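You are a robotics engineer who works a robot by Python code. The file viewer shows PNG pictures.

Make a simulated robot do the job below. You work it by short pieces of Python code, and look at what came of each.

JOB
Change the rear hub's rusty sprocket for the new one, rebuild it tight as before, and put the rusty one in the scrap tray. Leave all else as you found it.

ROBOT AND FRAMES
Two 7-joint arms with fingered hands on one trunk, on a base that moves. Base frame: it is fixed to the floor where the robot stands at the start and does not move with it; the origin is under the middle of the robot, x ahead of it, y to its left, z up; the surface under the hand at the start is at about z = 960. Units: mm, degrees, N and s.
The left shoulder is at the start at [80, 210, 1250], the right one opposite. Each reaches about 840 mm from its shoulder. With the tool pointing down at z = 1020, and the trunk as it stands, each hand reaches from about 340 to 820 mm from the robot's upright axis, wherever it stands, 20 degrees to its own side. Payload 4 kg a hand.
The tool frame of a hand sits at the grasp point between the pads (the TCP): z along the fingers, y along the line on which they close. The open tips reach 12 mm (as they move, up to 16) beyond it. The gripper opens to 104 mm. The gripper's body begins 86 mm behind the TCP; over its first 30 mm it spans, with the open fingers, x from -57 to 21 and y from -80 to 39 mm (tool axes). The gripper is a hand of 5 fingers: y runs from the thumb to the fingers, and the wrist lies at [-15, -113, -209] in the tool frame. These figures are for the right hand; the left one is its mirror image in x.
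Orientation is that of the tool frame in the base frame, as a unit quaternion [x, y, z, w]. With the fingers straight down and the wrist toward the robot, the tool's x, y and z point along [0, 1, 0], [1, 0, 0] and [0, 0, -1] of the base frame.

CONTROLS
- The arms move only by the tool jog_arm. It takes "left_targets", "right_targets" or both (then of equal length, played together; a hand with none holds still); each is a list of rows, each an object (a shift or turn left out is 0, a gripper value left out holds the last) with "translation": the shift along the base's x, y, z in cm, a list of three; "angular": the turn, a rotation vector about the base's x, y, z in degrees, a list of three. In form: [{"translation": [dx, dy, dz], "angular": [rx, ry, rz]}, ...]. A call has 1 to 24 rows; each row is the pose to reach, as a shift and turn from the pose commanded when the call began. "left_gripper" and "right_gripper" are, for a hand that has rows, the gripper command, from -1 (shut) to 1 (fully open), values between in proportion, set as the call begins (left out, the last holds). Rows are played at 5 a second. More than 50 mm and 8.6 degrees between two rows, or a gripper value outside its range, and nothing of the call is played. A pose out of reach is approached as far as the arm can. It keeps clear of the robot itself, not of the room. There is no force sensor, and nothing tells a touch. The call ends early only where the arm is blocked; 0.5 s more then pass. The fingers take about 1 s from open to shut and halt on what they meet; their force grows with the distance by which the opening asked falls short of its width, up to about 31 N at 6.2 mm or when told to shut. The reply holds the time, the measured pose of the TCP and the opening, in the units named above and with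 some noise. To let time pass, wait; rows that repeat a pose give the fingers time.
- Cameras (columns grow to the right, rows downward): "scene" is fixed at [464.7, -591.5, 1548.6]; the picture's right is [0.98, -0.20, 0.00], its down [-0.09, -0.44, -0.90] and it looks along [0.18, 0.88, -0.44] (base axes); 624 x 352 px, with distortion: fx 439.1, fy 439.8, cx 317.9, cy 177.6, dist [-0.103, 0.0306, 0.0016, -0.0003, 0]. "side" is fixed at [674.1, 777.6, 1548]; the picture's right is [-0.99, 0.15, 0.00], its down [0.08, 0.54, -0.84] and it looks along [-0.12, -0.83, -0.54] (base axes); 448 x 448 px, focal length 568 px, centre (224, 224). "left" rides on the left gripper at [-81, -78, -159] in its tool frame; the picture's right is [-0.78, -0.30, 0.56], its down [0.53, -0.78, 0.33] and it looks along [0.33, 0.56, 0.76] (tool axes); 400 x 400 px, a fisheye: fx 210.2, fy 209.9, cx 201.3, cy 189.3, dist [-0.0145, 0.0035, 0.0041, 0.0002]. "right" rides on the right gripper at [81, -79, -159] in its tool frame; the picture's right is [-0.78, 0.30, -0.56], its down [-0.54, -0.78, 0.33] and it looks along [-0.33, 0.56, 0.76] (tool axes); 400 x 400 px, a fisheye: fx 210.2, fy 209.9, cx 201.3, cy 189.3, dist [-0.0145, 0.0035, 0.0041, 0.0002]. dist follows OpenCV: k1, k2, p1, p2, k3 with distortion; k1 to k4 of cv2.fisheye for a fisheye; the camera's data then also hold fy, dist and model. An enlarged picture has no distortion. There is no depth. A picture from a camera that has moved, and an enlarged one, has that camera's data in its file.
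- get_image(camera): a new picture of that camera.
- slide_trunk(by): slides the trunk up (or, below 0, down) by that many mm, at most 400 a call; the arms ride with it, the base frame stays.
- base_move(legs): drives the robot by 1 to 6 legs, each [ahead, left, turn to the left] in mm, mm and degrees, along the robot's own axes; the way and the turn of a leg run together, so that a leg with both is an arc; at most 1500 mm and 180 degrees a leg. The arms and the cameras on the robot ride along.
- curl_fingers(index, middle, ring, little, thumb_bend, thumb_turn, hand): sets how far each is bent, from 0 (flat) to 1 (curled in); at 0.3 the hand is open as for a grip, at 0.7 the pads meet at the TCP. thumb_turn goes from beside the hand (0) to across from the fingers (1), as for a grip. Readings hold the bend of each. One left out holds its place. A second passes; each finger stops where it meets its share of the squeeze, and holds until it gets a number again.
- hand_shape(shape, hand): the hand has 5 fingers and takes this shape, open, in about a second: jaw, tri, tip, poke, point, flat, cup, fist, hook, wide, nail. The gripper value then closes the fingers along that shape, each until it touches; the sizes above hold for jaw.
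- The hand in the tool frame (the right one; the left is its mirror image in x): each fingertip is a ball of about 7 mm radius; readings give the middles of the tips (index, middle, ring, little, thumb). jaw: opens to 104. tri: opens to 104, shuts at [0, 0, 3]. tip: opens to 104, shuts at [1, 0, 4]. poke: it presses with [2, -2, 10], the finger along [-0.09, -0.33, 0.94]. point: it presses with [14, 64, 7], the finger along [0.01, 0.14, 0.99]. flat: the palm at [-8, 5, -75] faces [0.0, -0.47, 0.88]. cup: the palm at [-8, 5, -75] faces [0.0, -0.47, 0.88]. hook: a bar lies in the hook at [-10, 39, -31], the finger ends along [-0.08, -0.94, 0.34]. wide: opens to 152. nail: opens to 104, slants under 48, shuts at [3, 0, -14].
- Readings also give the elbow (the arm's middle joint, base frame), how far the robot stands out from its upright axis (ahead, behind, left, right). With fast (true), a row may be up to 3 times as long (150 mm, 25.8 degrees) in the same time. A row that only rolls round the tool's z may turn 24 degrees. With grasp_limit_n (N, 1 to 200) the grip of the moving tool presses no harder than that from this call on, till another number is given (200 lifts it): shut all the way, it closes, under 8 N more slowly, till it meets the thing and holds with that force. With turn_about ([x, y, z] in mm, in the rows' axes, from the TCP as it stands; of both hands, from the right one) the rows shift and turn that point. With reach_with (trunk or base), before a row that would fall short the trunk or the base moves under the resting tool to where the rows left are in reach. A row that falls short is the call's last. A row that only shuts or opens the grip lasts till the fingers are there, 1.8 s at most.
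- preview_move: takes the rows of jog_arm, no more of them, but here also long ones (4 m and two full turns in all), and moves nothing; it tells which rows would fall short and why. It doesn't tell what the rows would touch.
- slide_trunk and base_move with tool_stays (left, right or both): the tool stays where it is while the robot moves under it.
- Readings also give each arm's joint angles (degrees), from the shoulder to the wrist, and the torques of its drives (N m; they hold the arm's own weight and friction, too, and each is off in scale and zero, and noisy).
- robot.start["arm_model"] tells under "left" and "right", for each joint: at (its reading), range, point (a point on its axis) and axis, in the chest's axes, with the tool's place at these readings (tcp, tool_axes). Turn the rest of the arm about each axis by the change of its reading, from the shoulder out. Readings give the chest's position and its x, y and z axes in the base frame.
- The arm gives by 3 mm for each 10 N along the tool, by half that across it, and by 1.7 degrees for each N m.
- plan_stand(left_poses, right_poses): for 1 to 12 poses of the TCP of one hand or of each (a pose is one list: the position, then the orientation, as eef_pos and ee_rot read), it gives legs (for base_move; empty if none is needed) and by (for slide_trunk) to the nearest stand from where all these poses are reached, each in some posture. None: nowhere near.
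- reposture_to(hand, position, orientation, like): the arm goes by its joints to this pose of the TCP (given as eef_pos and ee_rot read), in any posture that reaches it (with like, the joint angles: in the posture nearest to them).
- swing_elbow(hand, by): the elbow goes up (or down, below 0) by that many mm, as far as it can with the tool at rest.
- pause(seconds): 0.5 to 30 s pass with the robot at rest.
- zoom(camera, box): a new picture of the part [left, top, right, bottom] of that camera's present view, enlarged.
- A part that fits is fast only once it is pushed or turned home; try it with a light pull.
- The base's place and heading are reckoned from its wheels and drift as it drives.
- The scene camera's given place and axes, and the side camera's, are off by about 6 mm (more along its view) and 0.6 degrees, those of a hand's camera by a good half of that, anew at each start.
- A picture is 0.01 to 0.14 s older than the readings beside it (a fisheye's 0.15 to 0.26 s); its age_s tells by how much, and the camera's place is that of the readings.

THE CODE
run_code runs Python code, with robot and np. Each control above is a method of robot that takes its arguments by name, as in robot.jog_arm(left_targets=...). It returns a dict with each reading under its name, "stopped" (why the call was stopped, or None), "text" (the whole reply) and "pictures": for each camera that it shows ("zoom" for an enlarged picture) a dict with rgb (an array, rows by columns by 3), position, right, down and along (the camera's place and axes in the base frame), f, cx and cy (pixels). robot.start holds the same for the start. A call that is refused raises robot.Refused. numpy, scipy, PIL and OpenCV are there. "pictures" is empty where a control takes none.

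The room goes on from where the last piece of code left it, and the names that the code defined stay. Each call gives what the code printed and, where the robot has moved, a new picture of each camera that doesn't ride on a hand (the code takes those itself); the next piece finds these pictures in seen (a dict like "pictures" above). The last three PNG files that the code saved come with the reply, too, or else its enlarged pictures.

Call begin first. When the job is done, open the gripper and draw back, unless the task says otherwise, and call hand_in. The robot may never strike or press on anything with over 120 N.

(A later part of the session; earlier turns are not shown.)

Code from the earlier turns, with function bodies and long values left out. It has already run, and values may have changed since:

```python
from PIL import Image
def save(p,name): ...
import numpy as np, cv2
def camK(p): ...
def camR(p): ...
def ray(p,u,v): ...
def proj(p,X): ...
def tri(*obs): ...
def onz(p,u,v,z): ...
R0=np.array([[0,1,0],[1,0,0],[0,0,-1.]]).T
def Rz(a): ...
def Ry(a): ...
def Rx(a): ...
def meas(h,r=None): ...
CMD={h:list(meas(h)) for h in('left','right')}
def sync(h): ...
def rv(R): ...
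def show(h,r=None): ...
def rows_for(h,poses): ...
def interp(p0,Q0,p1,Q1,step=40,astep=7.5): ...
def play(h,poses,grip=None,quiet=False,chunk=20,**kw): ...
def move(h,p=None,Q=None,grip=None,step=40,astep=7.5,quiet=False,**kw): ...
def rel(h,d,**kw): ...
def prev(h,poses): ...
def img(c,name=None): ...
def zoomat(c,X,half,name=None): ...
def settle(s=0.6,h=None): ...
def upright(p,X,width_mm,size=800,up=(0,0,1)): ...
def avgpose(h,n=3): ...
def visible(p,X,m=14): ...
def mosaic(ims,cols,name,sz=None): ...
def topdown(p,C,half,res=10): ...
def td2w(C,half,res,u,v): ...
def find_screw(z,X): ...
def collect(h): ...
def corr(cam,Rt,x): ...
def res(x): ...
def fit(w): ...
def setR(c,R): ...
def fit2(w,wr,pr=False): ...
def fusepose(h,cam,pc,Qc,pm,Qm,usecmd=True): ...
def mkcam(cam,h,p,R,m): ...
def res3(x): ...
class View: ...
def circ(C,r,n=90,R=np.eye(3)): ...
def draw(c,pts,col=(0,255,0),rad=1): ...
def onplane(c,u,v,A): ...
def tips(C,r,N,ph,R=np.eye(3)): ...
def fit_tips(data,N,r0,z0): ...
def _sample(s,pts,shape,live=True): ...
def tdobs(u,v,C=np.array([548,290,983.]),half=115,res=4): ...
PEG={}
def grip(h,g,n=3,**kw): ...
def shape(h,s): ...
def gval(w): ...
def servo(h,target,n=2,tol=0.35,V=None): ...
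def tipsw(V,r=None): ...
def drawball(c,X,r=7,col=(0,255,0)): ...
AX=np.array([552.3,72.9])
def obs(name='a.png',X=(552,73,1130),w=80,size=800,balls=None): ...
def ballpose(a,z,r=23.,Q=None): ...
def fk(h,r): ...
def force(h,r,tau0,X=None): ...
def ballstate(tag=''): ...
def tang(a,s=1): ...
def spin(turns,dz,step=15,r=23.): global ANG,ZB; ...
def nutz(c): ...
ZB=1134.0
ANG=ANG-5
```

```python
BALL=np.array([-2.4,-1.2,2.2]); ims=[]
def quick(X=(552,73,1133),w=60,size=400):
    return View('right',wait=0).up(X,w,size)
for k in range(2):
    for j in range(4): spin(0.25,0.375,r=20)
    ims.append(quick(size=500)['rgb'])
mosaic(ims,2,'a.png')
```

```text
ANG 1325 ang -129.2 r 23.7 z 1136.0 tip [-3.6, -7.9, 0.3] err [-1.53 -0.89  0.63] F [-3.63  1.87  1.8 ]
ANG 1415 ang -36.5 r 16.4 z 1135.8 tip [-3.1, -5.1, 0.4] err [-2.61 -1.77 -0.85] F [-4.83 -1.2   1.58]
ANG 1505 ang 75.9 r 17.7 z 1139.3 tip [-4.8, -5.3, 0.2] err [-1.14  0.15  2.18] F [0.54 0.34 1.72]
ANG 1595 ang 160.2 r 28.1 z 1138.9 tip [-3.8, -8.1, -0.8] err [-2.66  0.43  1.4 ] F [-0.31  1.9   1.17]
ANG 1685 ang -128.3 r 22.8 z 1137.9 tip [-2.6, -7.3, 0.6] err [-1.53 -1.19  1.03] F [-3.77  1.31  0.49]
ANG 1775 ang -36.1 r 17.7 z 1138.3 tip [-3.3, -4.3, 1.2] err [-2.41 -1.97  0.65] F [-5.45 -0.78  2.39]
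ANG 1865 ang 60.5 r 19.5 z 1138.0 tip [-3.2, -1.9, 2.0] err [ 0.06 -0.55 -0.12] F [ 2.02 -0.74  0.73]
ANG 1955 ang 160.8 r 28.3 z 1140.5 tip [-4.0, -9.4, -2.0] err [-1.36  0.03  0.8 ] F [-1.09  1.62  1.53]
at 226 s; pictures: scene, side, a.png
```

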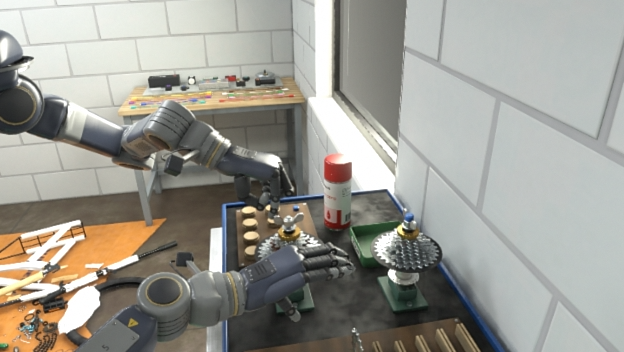

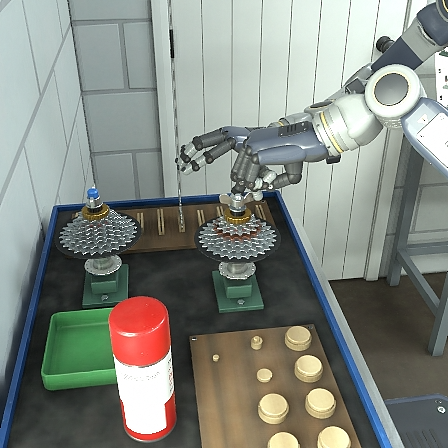

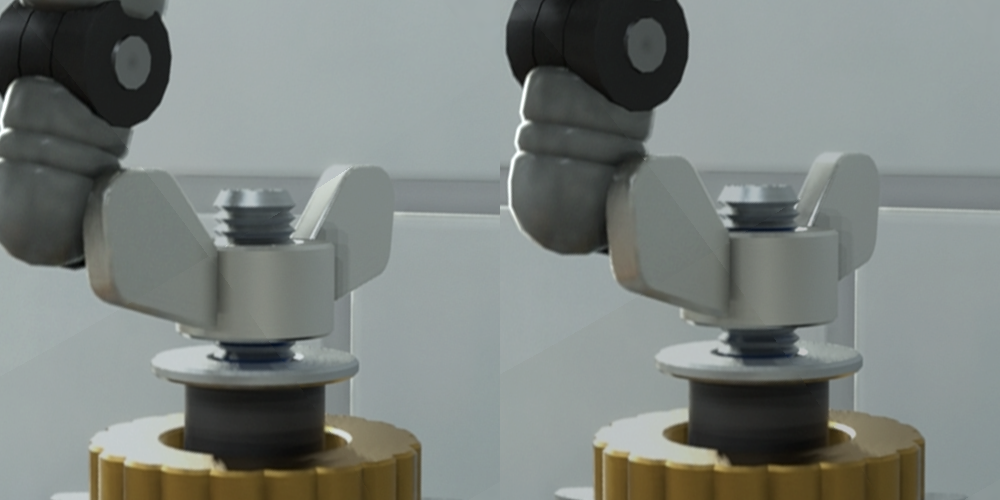

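```python
BALL=np.array([-3,-4.5,1.2]); ZB=1137.3; ims=[]
for k in range(3):
    for j in range(4): spin(0.5,0.5,r=20.5)
    ims.append(quick(X=(552,73,1138),size=500)['rgb'])
mosaic(ims,3,'a.png')
```

```text
ANG 2135 ang -24.8 r 24.7 z 1137.1 tip [-2.7, -1.1, 2.9] err [-1.84 -1.05 -0.27] F [-2.88 -0.61  2.53]
ANG 2315 ang 153.2 r 17.3 z 1139.1 tip [-1.7, -0.6, 3.1] err [-3.39 -0.97  1.23] F [-2.28  0.98  2.06]
ANG 2495 ang -19.8 r 24.4 z 1138.1 tip [-1.7, -0.6, 3.1] err [-2.14  0.25 -0.27] F [-2.54  0.82  1.51]
ANG 2675 ang 152.8 r 16.7 z 1139.6 tip [-1.7, -0.6, 3.1] err [-2.79 -1.17  0.73] F [-2.16  1.21  2.14]
ANG 2855 ang -20.6 r 25.3 z 1140.4 tip [-1.7, -0.6, 3.1] err [-1.44 -0.35  1.03] F [-2.05  0.87  1.26]
ANG 3035 ang 150.5 r 17.1 z 1140.5 tip [-1.7, -0.6, 3.1] err [-2.79 -0.37  0.63] F [-2.31  1.04  2.17]
ANG 3215 ang -21.5 r 25.0 z 1141.7 tip [-1.7, -0.6, 3.1] err [-1.84 -0.65  1.33] F [-2.14  0.8   1.38]
ANG 3395 ang 149.2 r 16.3 z 1142.7 tip [-1.7, -0.6, 3.1] err [-1.89 -0.47  1.83] F [-2.84  1.24  2.58]
ANG 3575 ang -22.4 r 24.8 z 1143.4 tip [-1.7, -0.6, 3.1] err [-2.14 -0.95  2.03] F [-2.49  0.47  1.55]
ANG 3755 ang 145.8 r 15.2 z 1142.7 tip [-1.7, -0.6, 3.1] err [-0.49 -0.27  0.83] F [-1.13  1.06  1.52]
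ANG 3935 ang -21.0 r 25.0 z 1143.2 tip [-1.7, -0.6, 3.1] err [-1.74 -0.45  0.83] F [-2.15  0.83  1.25]
ANG 4115 ang 149.9 r 17.2 z 1143.8 tip [-1.7, -0.6, 3.1] err [-2.79 -0.17  0.93] F [-1.57  1.07  1.91]
at 260 s; pictures: scene, side, a.png
```

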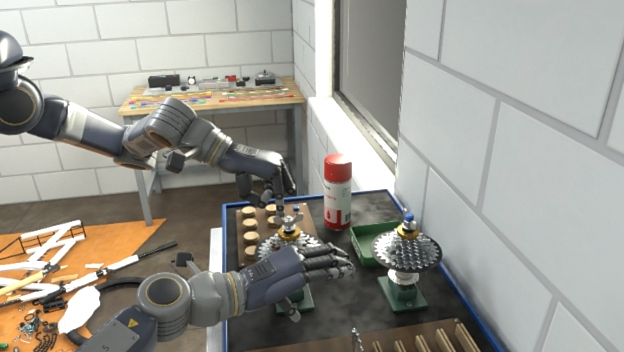

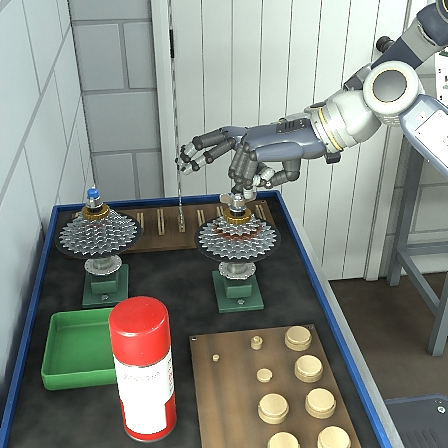

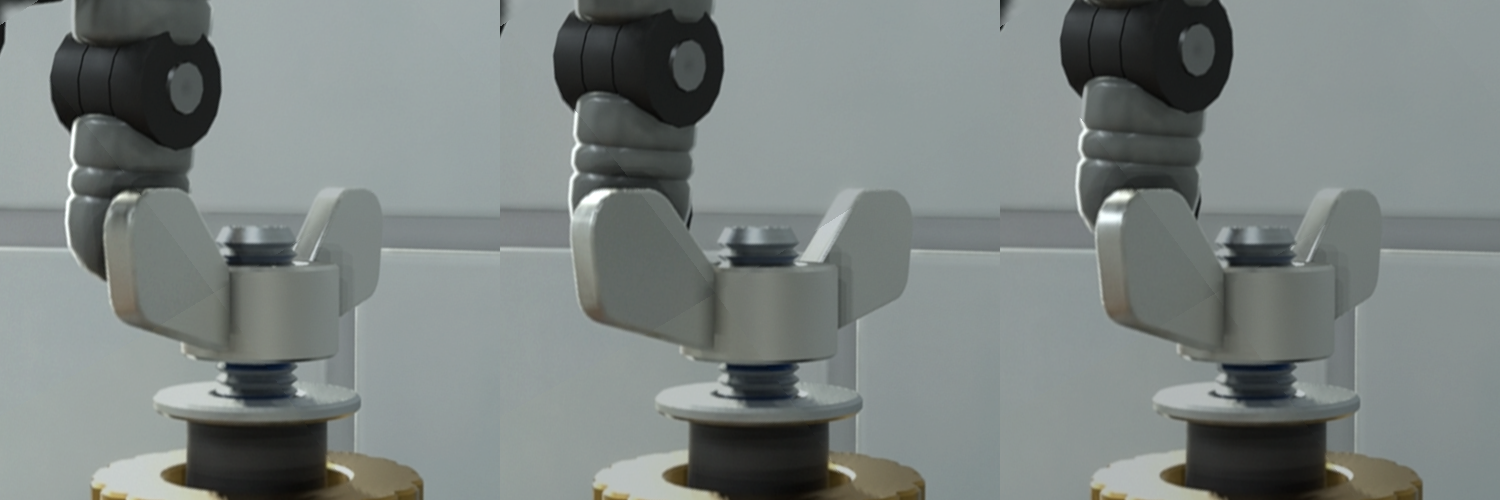

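```python
BALL=np.array([-1.9,-0.8,3]); ZB=1140
spin(0.25,0,r=21)
play('left',[ballpose(ANG-15,ZB,21)],quiet=True)
rel('left',[0,0,45],step=10,quiet=True)
move('left',[554,73,1185],R0,quiet=True); shape('left','tri'); grip('left',-0.3,5)
move('left',[554.3,73.5,1165],R0,step=10,quiet=True)
V=View('left').loc(); C=np.array([*AX,1144.8]); T=V.top(C,40,10); Image.fromarray(T).save('a.png')
c=obs('b.png',X=(552,73,1140),w=70)
```

```text
ANG 4205 ang -111.4 r 21.2 z 1141.4 tip [-1.7, -0.6, 3.1] err [-1.15 -0.87  1.41] F [-1.47  0.51  0.66]
left loc ['r1', 'r3', 'r4', 'p2', 'p3', 'p4'] shift [ 0.38  0.26  0.16  0.02 -0.01 -0.03] res 0.46664805024525313 tcp [ 552.9    73.51 1165.5 ]
at 269 s; pictures: scene, side, a.png, b.png
```

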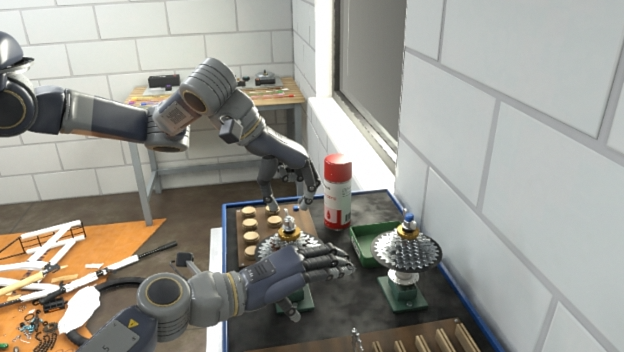

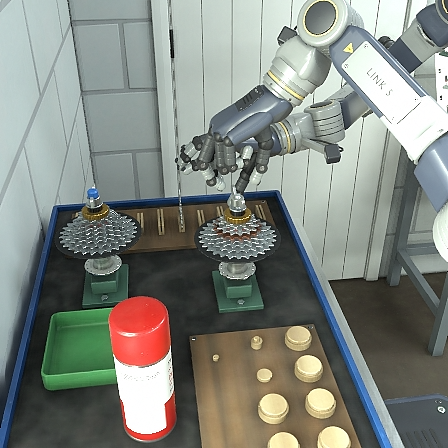

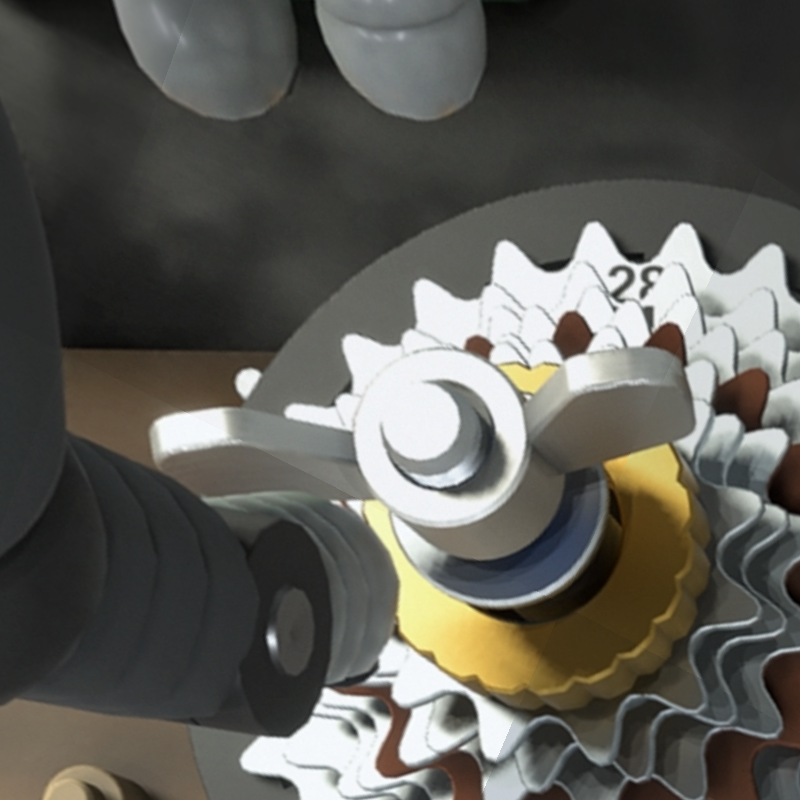

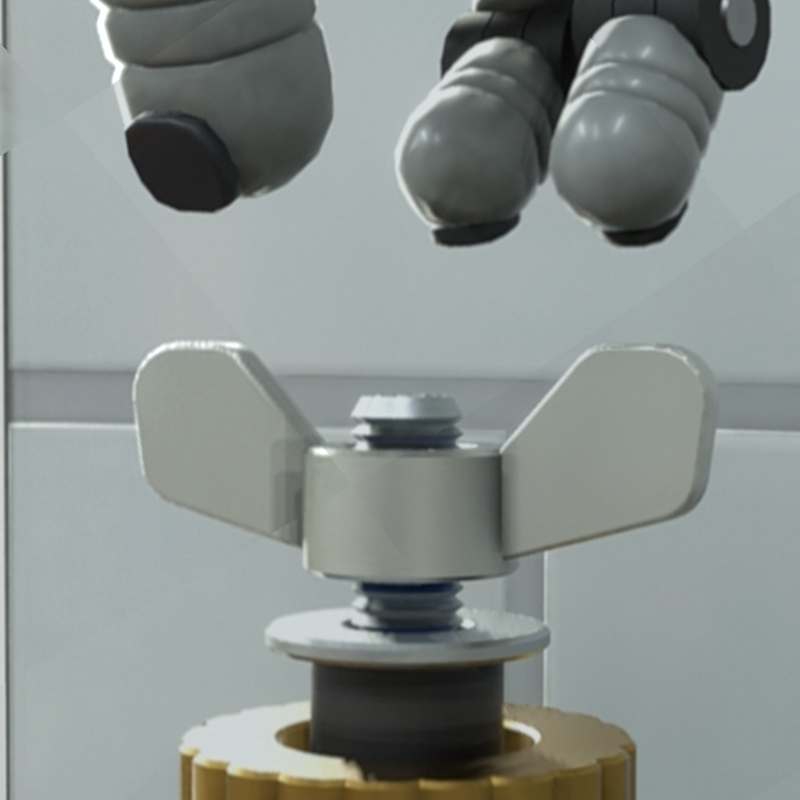

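```python
QN=Rz(8.4)@R0
move('left',CMD['left'][0]+[-0.5,-0.4,-12],QN,step=6,quiet=True)
V=servo('left',[AX[0],AX[1],1153],n=1)
rel('left',[0,0,1135.5-V.p[2]],step=6)
print(grip('left',-1,6,grasp_limit_n=15))
c=obs('a.png',X=(552,73,1135),w=70,size=600)
for k in range(2):
    rel('left',[0,0,2.5],step=1.3,quiet=True); show('left')
c=obs('b.png',X=(552,73,1135),w=70,size=600)
```

```text
servo ['r1', 'r3', 'r4', 'p2', 'p3'] tcp [ 551.5    72.35 1153.38] e [ 0.8   0.55 -0.38] meas-true [ 0.6   0.15 -0.78] cmd-true [ 2.3   0.75 -0.38] rot [-0.15 -0.09 -0.17]
 servo ['r1', 'r3', 'r4', 'p2', 'p3'] tcp [ 553.24   73.2  1152.86] e [-0.94 -0.3   0.14] meas-true [ 0.26 -0.1   0.14] cmd-true [ 1.36  0.45 -0.24] rot [-0.16 -0.08 -0.19]
left t 272.5 pos [ 552.1   71.2 1135.1] err [-2.5  -2.45 -0.16] roterr [-0.16 -0.01 -0.21] w 36.3 J [20.6, 65.5, -65.9, 94.0, 29.8, -97.8, 61.2] stop None
(10.5, array([[ -8.6,   9.8,   3.9],
       [  9.2,  12. ,   3.8],
       [ 24.5,  -6.4, -63.9],
       [ 36.5,  -6.5, -70.4],
       [ -0.4, -13.9,   3.2]]))
left t 275.7 pos [ 551.4   73.4 1137. ] err [-3.2  -0.25 -0.76] roterr [-0.16 -0.01 -0.21] w 10.6 J [20.5, 65.7, -65.6, 93.9, 30.0, -98.0, 61.0] stop None
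left t 276.2 pos [ 553.3   73.3 1140.5] err [-1.3  -0.35  0.24] roterr [-0.16 -0.01 -0.21] w 10.6 J [20.5, 65.9, -65.4, 94.0, 30.1, -98.2, 61.0] stop None
at 276 s; pictures: scene, side, a.png, b.png
```

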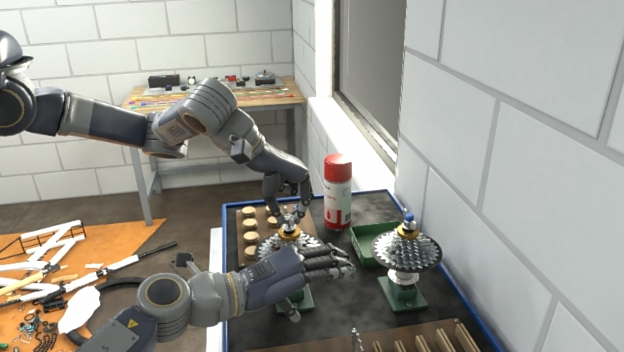

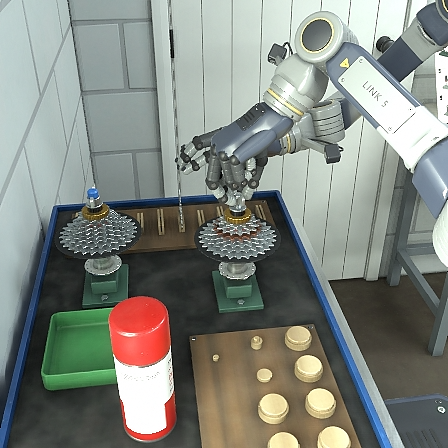

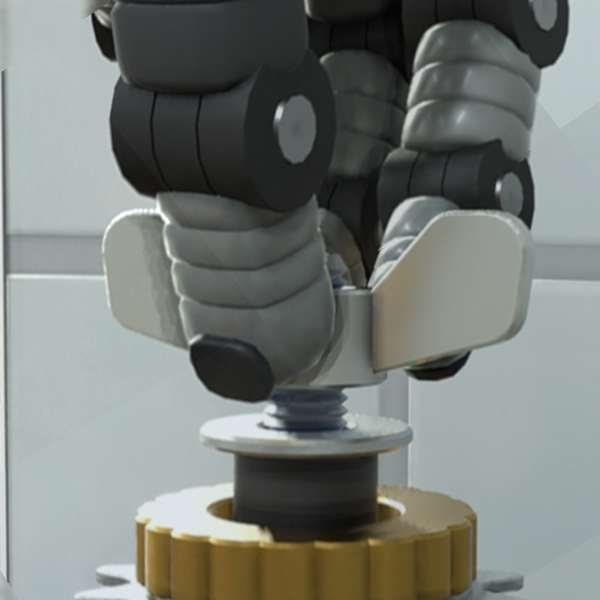

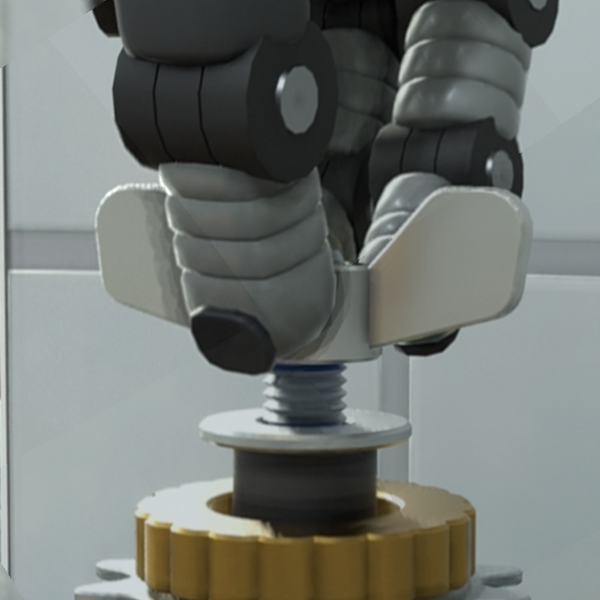

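```python
rel('left',[0,0,20],step=2)
V=View('left').loc(); VR=View('right',wait=0)
c1=VR.up([552,73,1143],70,800,'a.png'); c2=V.up(V.p+[0,0,-3],70,800,'b.png')
```

```text
left t 278.6 pos [ 552.6   72.3 1160.7] err [-2.   -1.35  0.44] roterr [-0.24 -0.1  -0.21] w 10.2 J [19.4, 68.3, -63.0, 93.9, 31.9, -100.7, 60.3] stop None
left loc ['r1', 'r3', 'r4', 'p2', 'p3'] shift [-0.34 -0.16  0.24 -0.    0.01 -0.02] res 0.9558824827564538 tcp [ 552.79   72.73 1160.9 ]
at 279 s; pictures: scene, side, a.png, b.png
```

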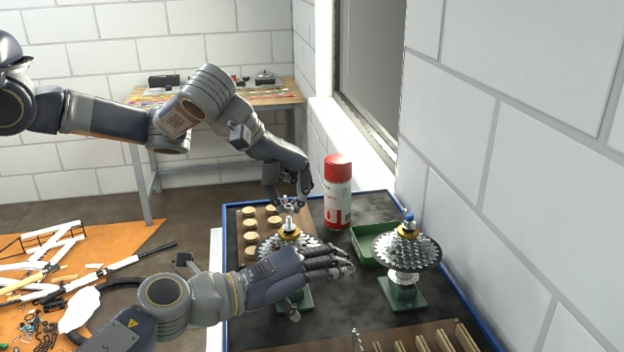

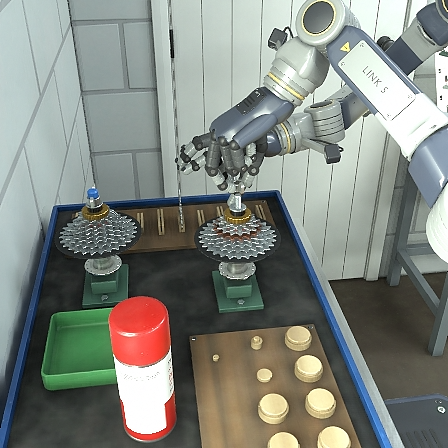

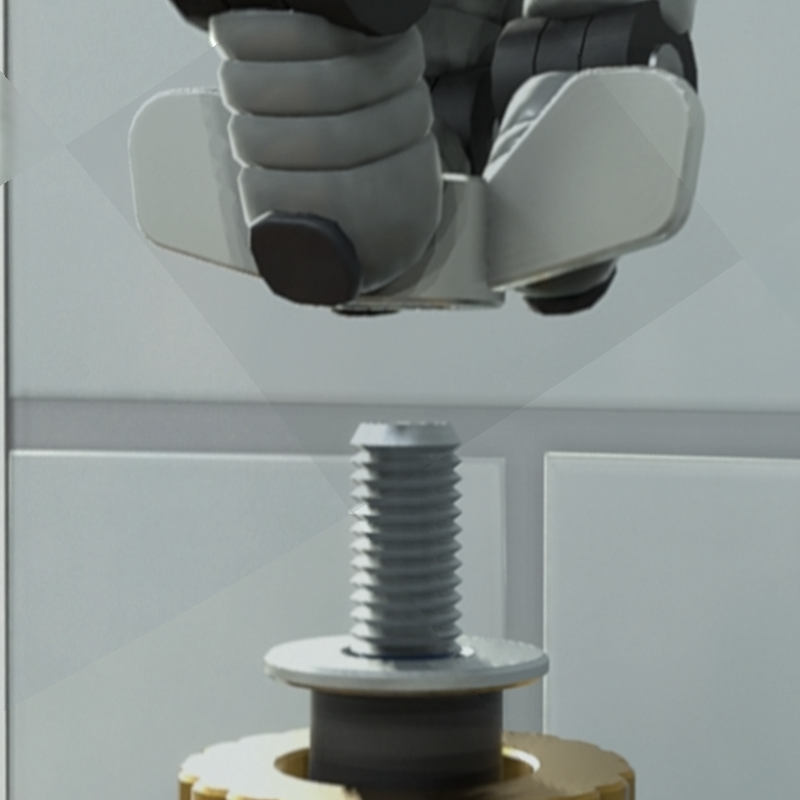

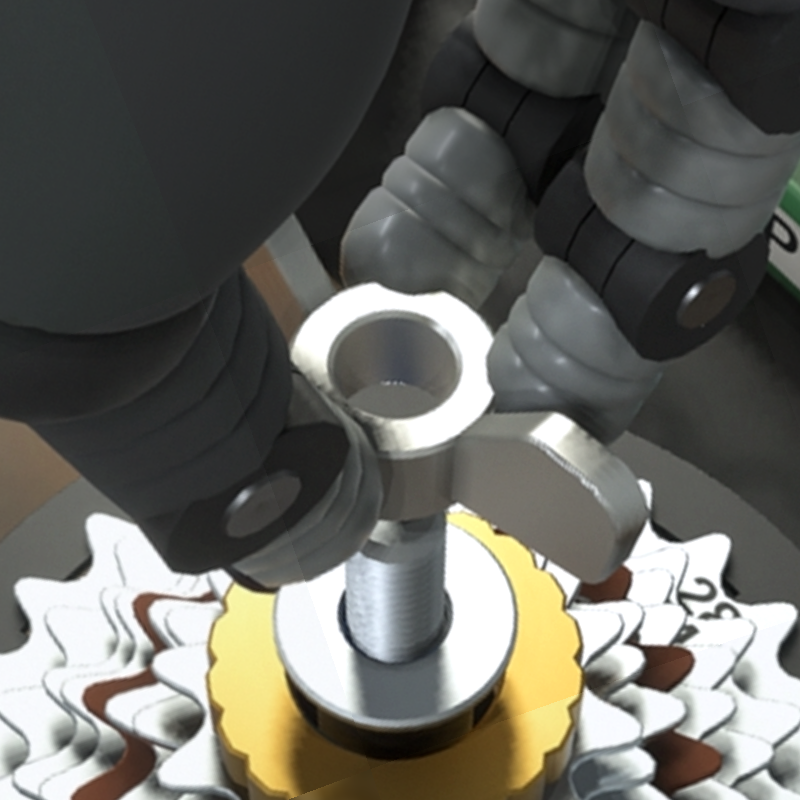

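```python
zt=onplane(c1,400,176,AX)[1]; zb=onplane(c1,400,303,AX)[1]; Xn=onz(c2,395,366,zt); print(Xn,zb)
nutT=V.R.T@(np.array([Xn[0],Xn[1]-0.3,zb])-V.p); print('nut bottom in tool',nutT)
def descend(h,partT,xy,zs,gain=0.8,last_look=True,step=3):
    # partT: point in the tool frame; zs: heights for that point, in order
    for z in zs:
        V=View(h).loc(False); X=V.p+V.R@partT; e=np.array([xy[0]-X[0],xy[1]-X[1],z-X[2]])
        print(' at',X,'n',len(V.obs),'e',e); rel(h,[e[0]*gain,e[1]*gain,e[2]],step=step,quiet=True)
    if last_look:
        V=View(h).loc(False); X=V.p+V.R@partT; print(' end',X,'off',X[:2]-np.array(xy[:2]),'cmd-true',CMD[h][0]-V.p); return V
move('left',[554,74,1200],quiet=True); move('left',[590,215,1190],quiet=True)
p=PEG['S1']-QN@nutT
move('left',[p[0]+2,p[1]+0.5,1040],step=30,quiet=True); rel('left',[0,0,-35],step=10,quiet=True)
V=descend('left',nutT,PEG['S1'],[983,976])
c=V.up(V.p+[0,0,-5],70,700,'a.png')
```

```text
[ 552.64   73.25 1162.58] 1151.4876140144377
nut bottom in tool [ 0.26 -0.13  9.42]
 at [606.33 223.12 995.53] n 3 e [  0.21   0.54 -12.53]
 at [607.1  224.26 982.97] n 2 e [-0.56 -0.6  -6.97]
 end [606.55 224.07 977.26] off [0.02 0.41] cmd-true [ 1.73  0.06 -1.18]
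at 288 s; pictures: scene, side, a.png
```

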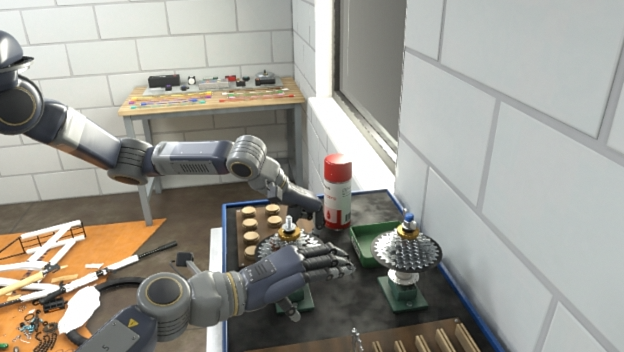

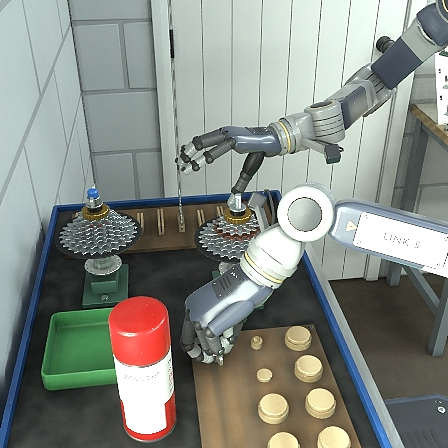

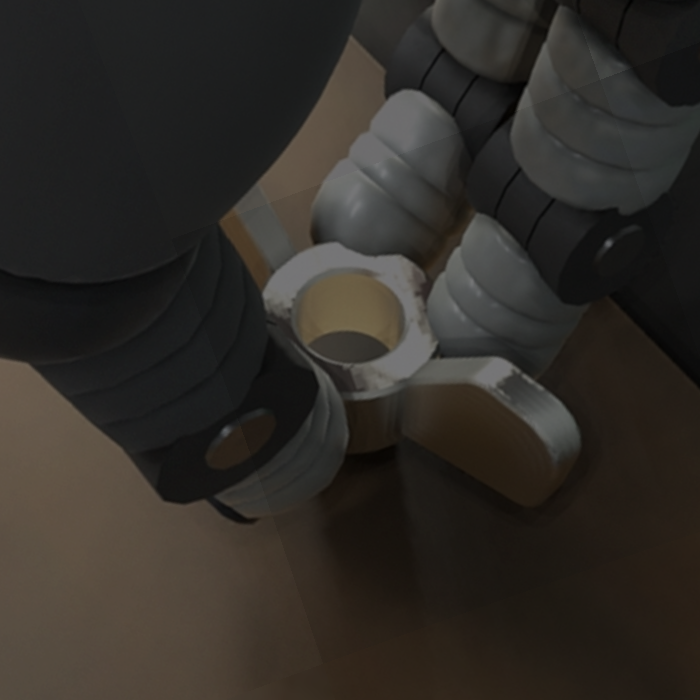

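```python
rel('left',[0,-0.3,-6.8],step=1.5)
grip('left',-0.55,4); grip('left',-0.3,3)
rel('left',[0,0,30],step=6,quiet=True)
V=View('left').loc(); c=V.up(PEG['S1'],70,700); draw(c,circ([*PEG['S1'][:2],979.3],8.5,24),(255,0,0)); draw(c,circ([*PEG['S1'][:2],968.5],8.5,24),(255,0,0)); save(c,'a.png')
```

```text
left t 289.3 pos [606.8 222.4 980.8] err [-1.62 -1.18  2.1 ] roterr [ 0.1  -0.24  0.2 ] w 9.4 J [41.4, 48.1, -71.0, 78.7, 22.1, -66.3, 39.6] stop None
left loc ['p1', 'p2', 'p3'] shift [-0.47  0.09  0.97  0.   -0.02  0.12] res 1.4147030719765061 tcp [ 606.26  222.83 1010.2 ]
at 295 s; pictures: scene, side, a.png
```

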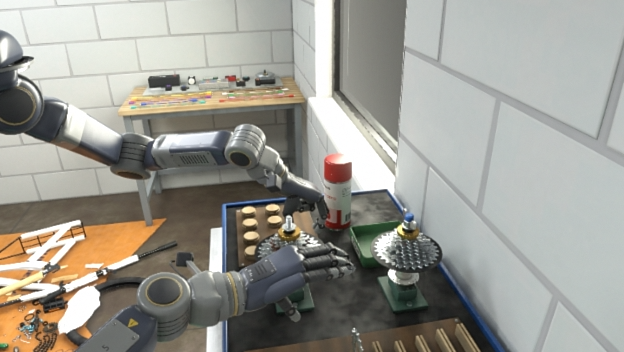

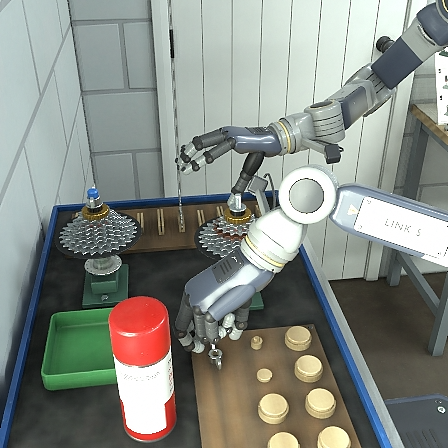

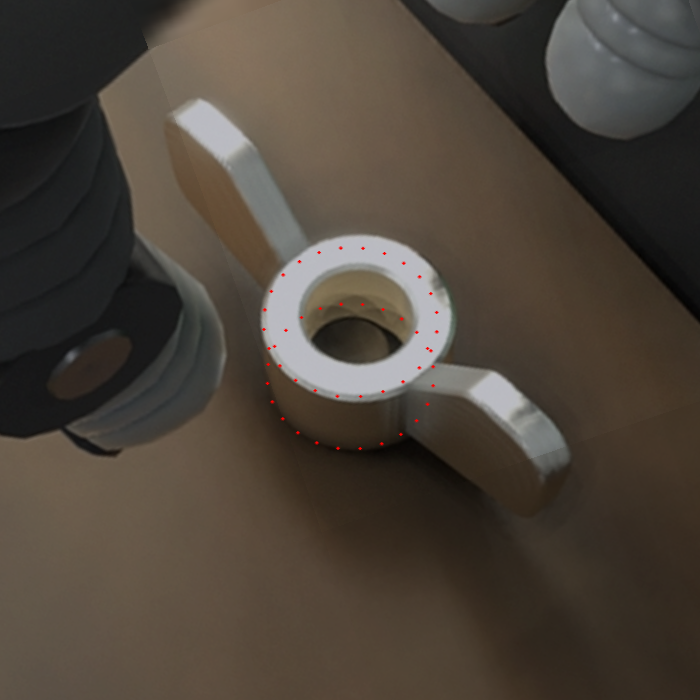

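```python
NUTXY=onz(c,358,318,979.3)[:2]; print(NUTXY)
def goto_hub(Q,z=1165,g=None,h='left'):
    p=CMD[h][0]
    if p[2]<1185: move(h,[p[0],p[1],1190],step=30,quiet=True)
    move(h,[AX[0]+2,AX[1]+0.5,1190],Q,grip=g,quiet=True); move(h,[AX[0]+2,AX[1]+0.5,z],step=12,quiet=True)
goto_hub(R0,1150,g=-0.2)
V=descend('left',np.zeros(3),AX,[1135,1122.3],step=4)
c=obs('a.png',X=(552,73,1120),w=80,size=700)
```

```text
[607.32 223.41]
 at [ 552.36   73.68 1150.36] n 6 e [ -0.06  -0.78 -15.36]
 at [ 552.69   72.85 1135.28] n 5 e [ -0.39   0.05 -12.98]
 end [ 552.09   71.46 1121.49] off [-0.21 -1.44] cmd-true [1.85 1.35 0.17]
at 303 s; pictures: scene, side, a.png
```

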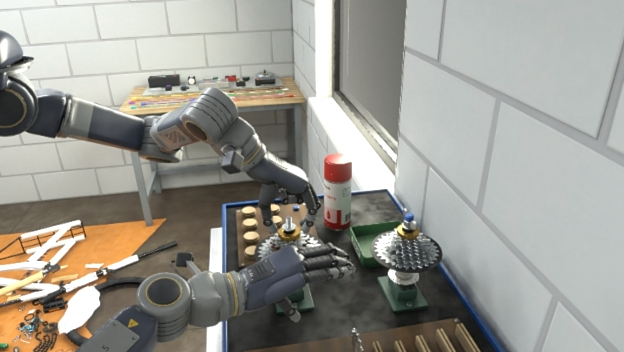

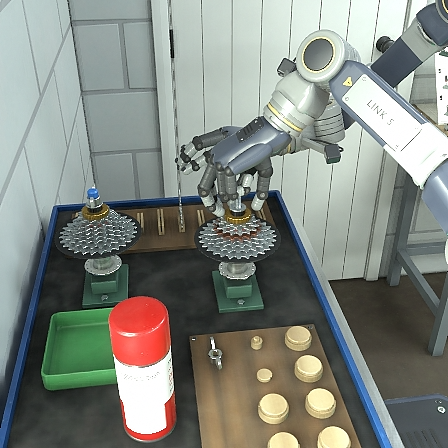

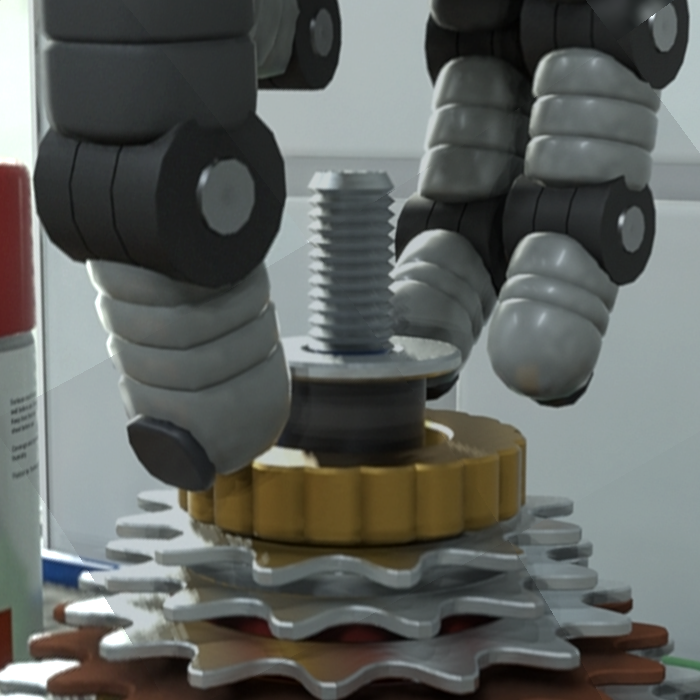

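```python
rel('left',[0.1,1.1,0.6],quiet=True)
print(grip('left',-1,6,grasp_limit_n=10))
c=obs('a.png',X=(552,73,1120),w=70,size=600)
rel('left',[0,0,6],step=1.5)
c=obs('b.png',X=(552,73,1120),w=70,size=600)
```

```text
(18.3, array([[ -8.9,  15.3,   4.5],
       [  8.6,  14.5,   3.9],
       [ 24.5,  -5.9, -63.6],
       [ 35.9,  -7.6, -70.1],
       [  0.5, -17. ,   3.6]]))
left t 306.9 pos [ 552.7   73.  1129.8] err [-1.34 -0.92  1.53] roterr [ 0.24 -0.08  0.  ] w 18.2 J [23.3, 63.9, -66.0, 95.1, 31.8, -92.8, 52.8] stop None
at 307 s; pictures: scene, side, a.png, b.png
```

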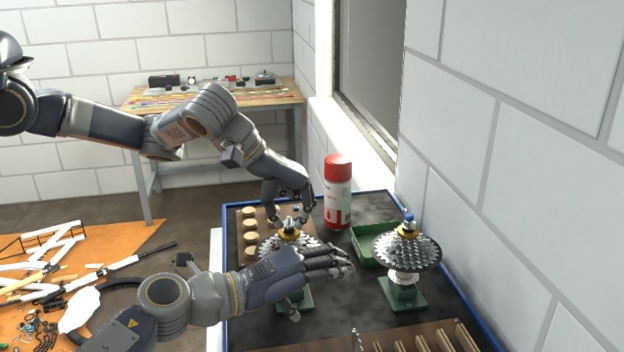

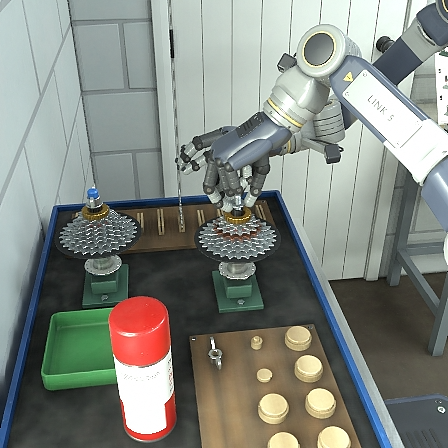

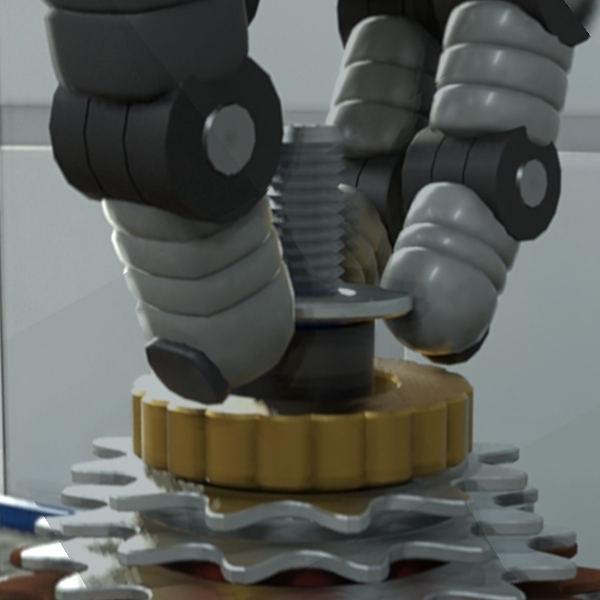

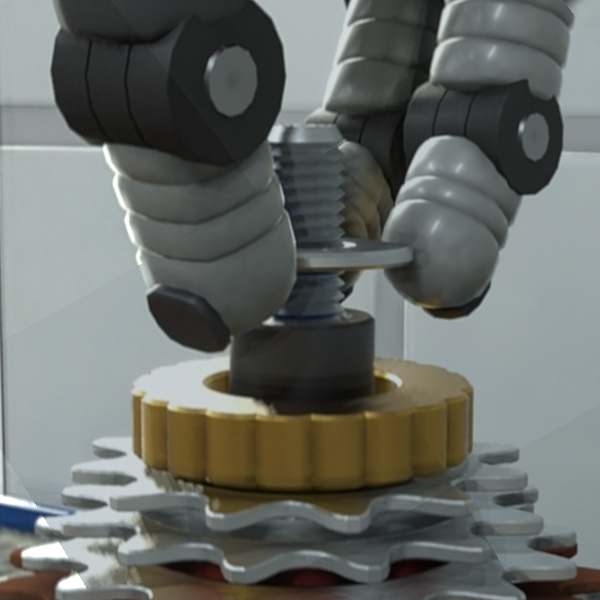

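```python
rel('left',[0,0,30],step=2.5)
V=View('left').loc(); VR=View('right',wait=0)
c1=VR.up([552,73,1143],70,800,'a.png'); c2=V.up(V.p+[0,0,-3],70,800,'b.png')
```

```text
left t 309.6 pos [ 553.6   72.6 1159.6] err [-0.44 -1.32  1.33] roterr [ 0.24 -0.24  0.  ] w 18.2 J [22.2, 67.6, -63.3, 94.9, 34.8, -95.8, 52.4] stop None
left loc ['r1', 'r3', 'r4', 'p2', 'p3', 'p4'] shift [-0.09  0.23  0.01  0.05 -0.02 -0.04] res 1.4022230230680197 tcp [ 552.86   73.   1159.  ]
at 310 s; pictures: scene, side, a.png, b.png
```

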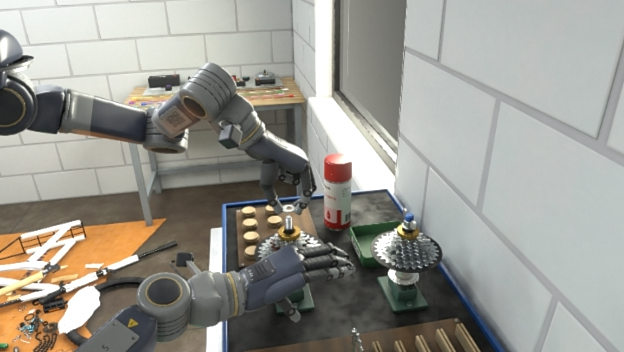

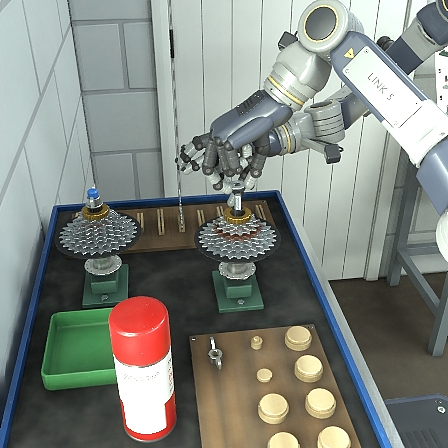

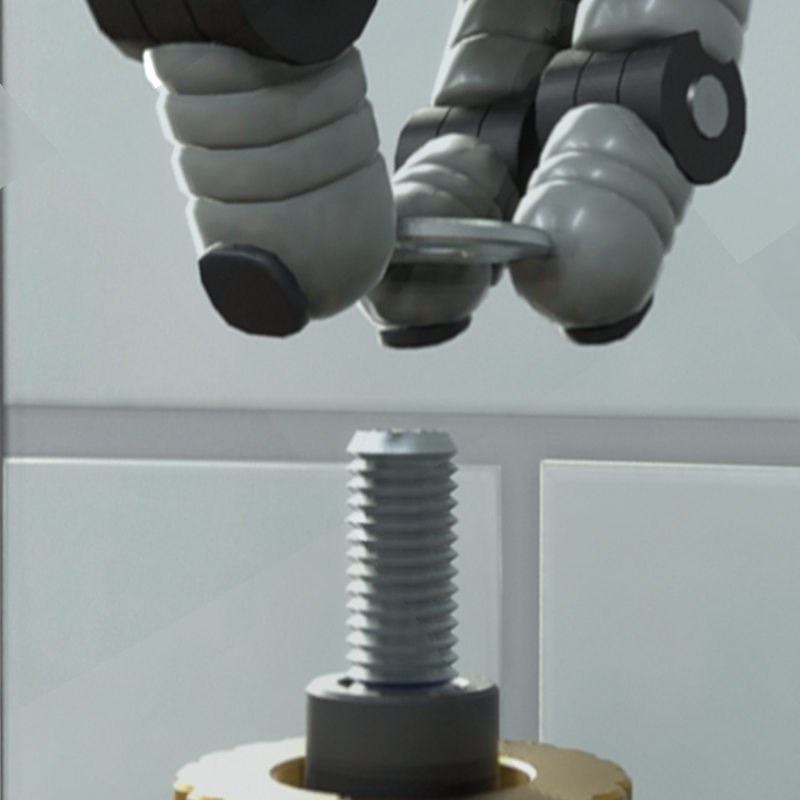

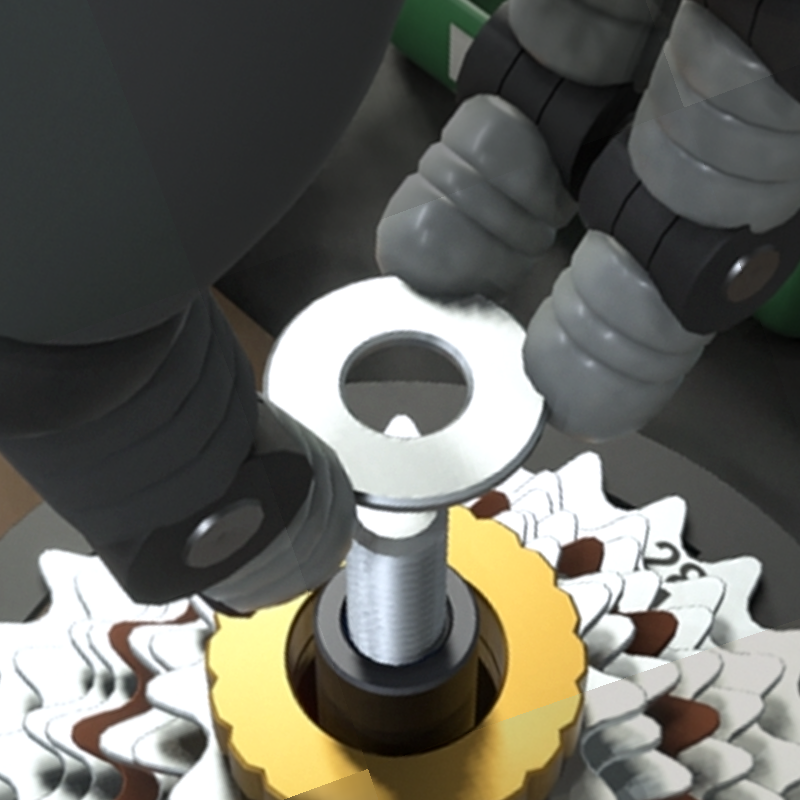

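```python
zt=onplane(c1,410,232,AX)[1]; Xn=onz(c2,405,382,zt); print(Xn, tri((c2,405,382),(c1,410,232)))
washT=V.R.T@(Xn+[0,0,-1.6]-V.p); print('washer bottom in tool',washT)
QPEG=Rz(-20)@R0
def to_peg(name,partT,Q,zhover,h='left'):
    p=CMD[h][0]; move(h,[p[0],p[1],1190],step=25,quiet=True)
    p=PEG[name]-Q@partT
    move(h,[p[0]+2,max(p[1],215),1190],Q,step=30,quiet=True)
    move(h,[p[0]+2,p[1]+0.3,zhover+35],step=25,quiet=True); rel(h,[0,0,-35],step=10,quiet=True)
to_peg('wash',washT,QPEG,1008)
V=descend('left',washT,PEG['wash'],[992,985.5])
c=V.up(V.p+[0,0,-5],60,700,'a.png')
```

```text
[ 553.68   73.2  1157.7 ] (array([ 553.67,   73.09, 1157.79]), array([0.07, 0.07]))
washer bottom in tool [0.19 0.81 2.91]
 at [ 545.69  207.1  1004.55] n 3 e [  0.53  -0.57 -12.55]
 at [546.46 206.55 992.24] n 2 e [-0.24 -0.02 -6.74]
 end [546.64 205.97 986.01] off [ 0.42 -0.56] cmd-true [ 1.81  0.38 -0.2 ]
at 319 s; pictures: scene, side, a.png
```

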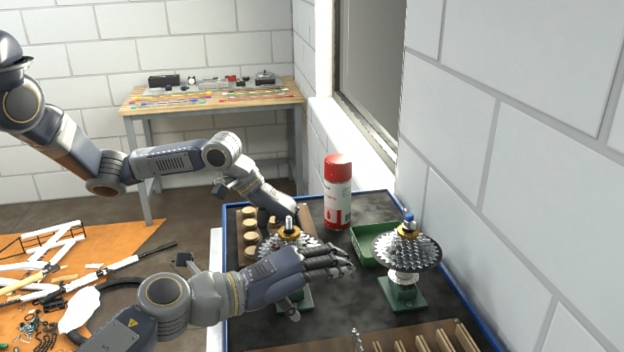

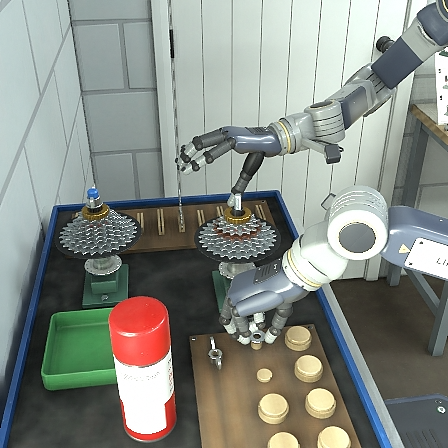

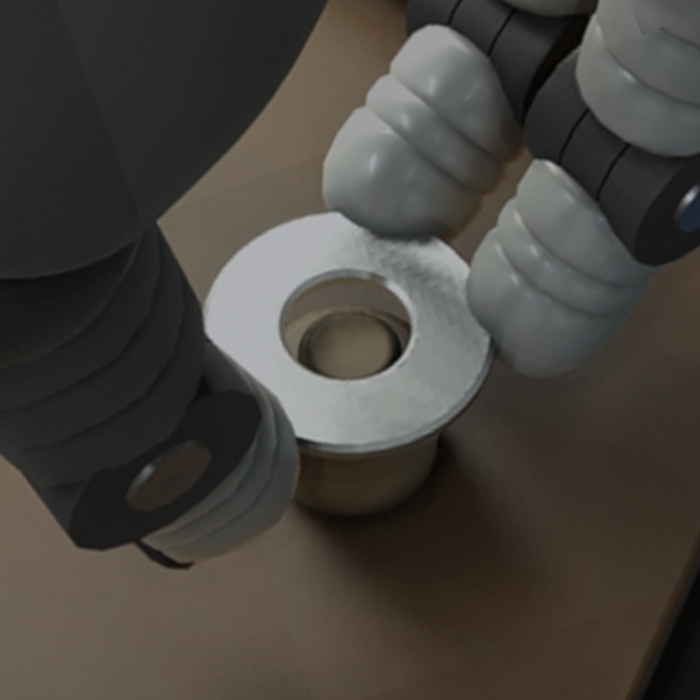

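```python
Xw=V.p+V.R@washT
pw=onz(c,346,325,Xw[2]+1.6); pp=onz(c,348,344,983.1); print(Xw,pw,pp,PEG['wash'])
e=(pp-pw)[:2]*0.5+(PEG['wash']-Xw)[:2]*0.5; print(e)
rel('left',[e[0],e[1],979.0-Xw[2]],step=1.5)
V=View('left').loc(); print(V.p+V.R@washT)
c=V.up(V.p+[0,0,-5],60,600,'a.png')
```

```text
[546.64 205.97 986.01] [545.71 206.39 987.61] [546.81 206.72 983.1 ] [546.22 206.53 983.1 ]
[0.34 0.44]
left t 320.3 pos [545.6 207.3 982.1] err [-2.36  0.41  0.4 ] roterr [ 0.   -0.   -0.04] w 16.9 J [54.5, 40.6, -71.6, 89.5, 38.4, -64.3, 1.0] stop None
left loc ['p2', 'p3'] shift [ 0.33 -0.04  0.1   0.01  0.   -0.02] res 0.07578288323880544 tcp [546.39 207.1  982.22]
[547.23 207.   979.31]
at 321 s; pictures: scene, side, a.png
```

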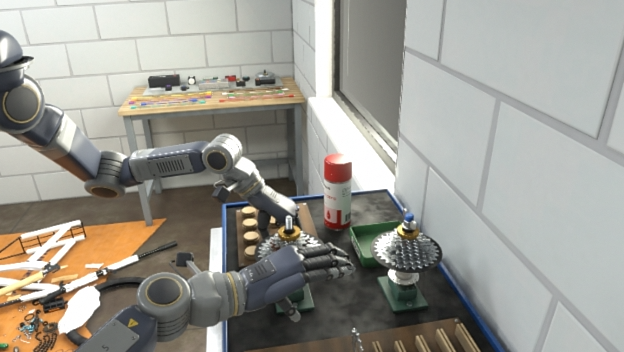

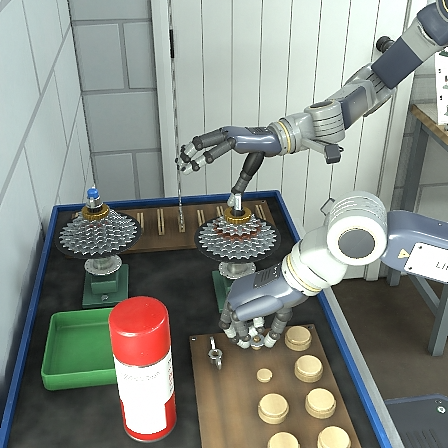

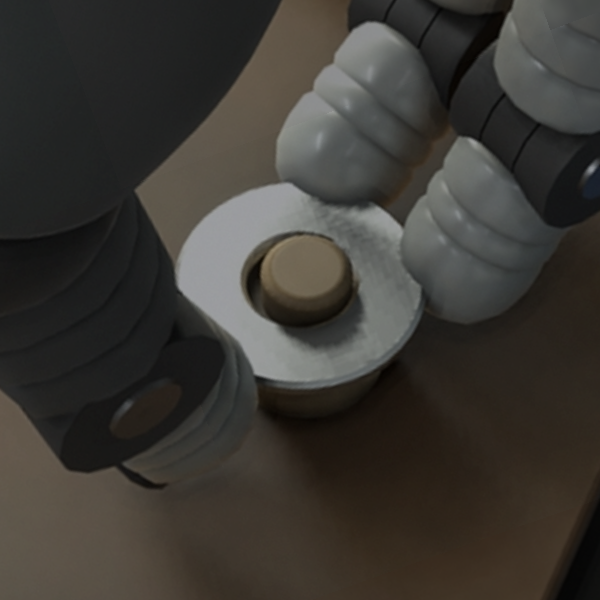

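```python
grip('left',-0.4,4); rel('left',[0,0,25],step=5,quiet=True)
V=View('left').loc(); c=V.up(PEG['wash'],50,500,'b.png')
Q=Rz(-40)@R0
goto_hub(Q,1145,g=0.15)
V=descend('left',np.zeros(3),AX,[1125,1111.8],step=4)
c=obs('a.png',X=(552,73,1108),w=90,size=800)
```

```text
left loc ['p1', 'p2', 'p3'] shift [ 0.49  0.64 -0.06 -0.07 -0.05 -0.05] res 0.44965602155132656 tcp [ 546.68  207.28 1007.11]
 at [ 553.3    72.84 1144.32] n 5 e [ -1.     0.06 -19.32]
 at [ 552.74   73.13 1125.99] n 5 e [ -0.44  -0.23 -14.19]
 end [ 551.94   72.45 1111.64] off [-0.36 -0.45] cmd-true [ 1.2   0.82 -0.14]
at 333 s; pictures: scene, side, b.png, a.png
```

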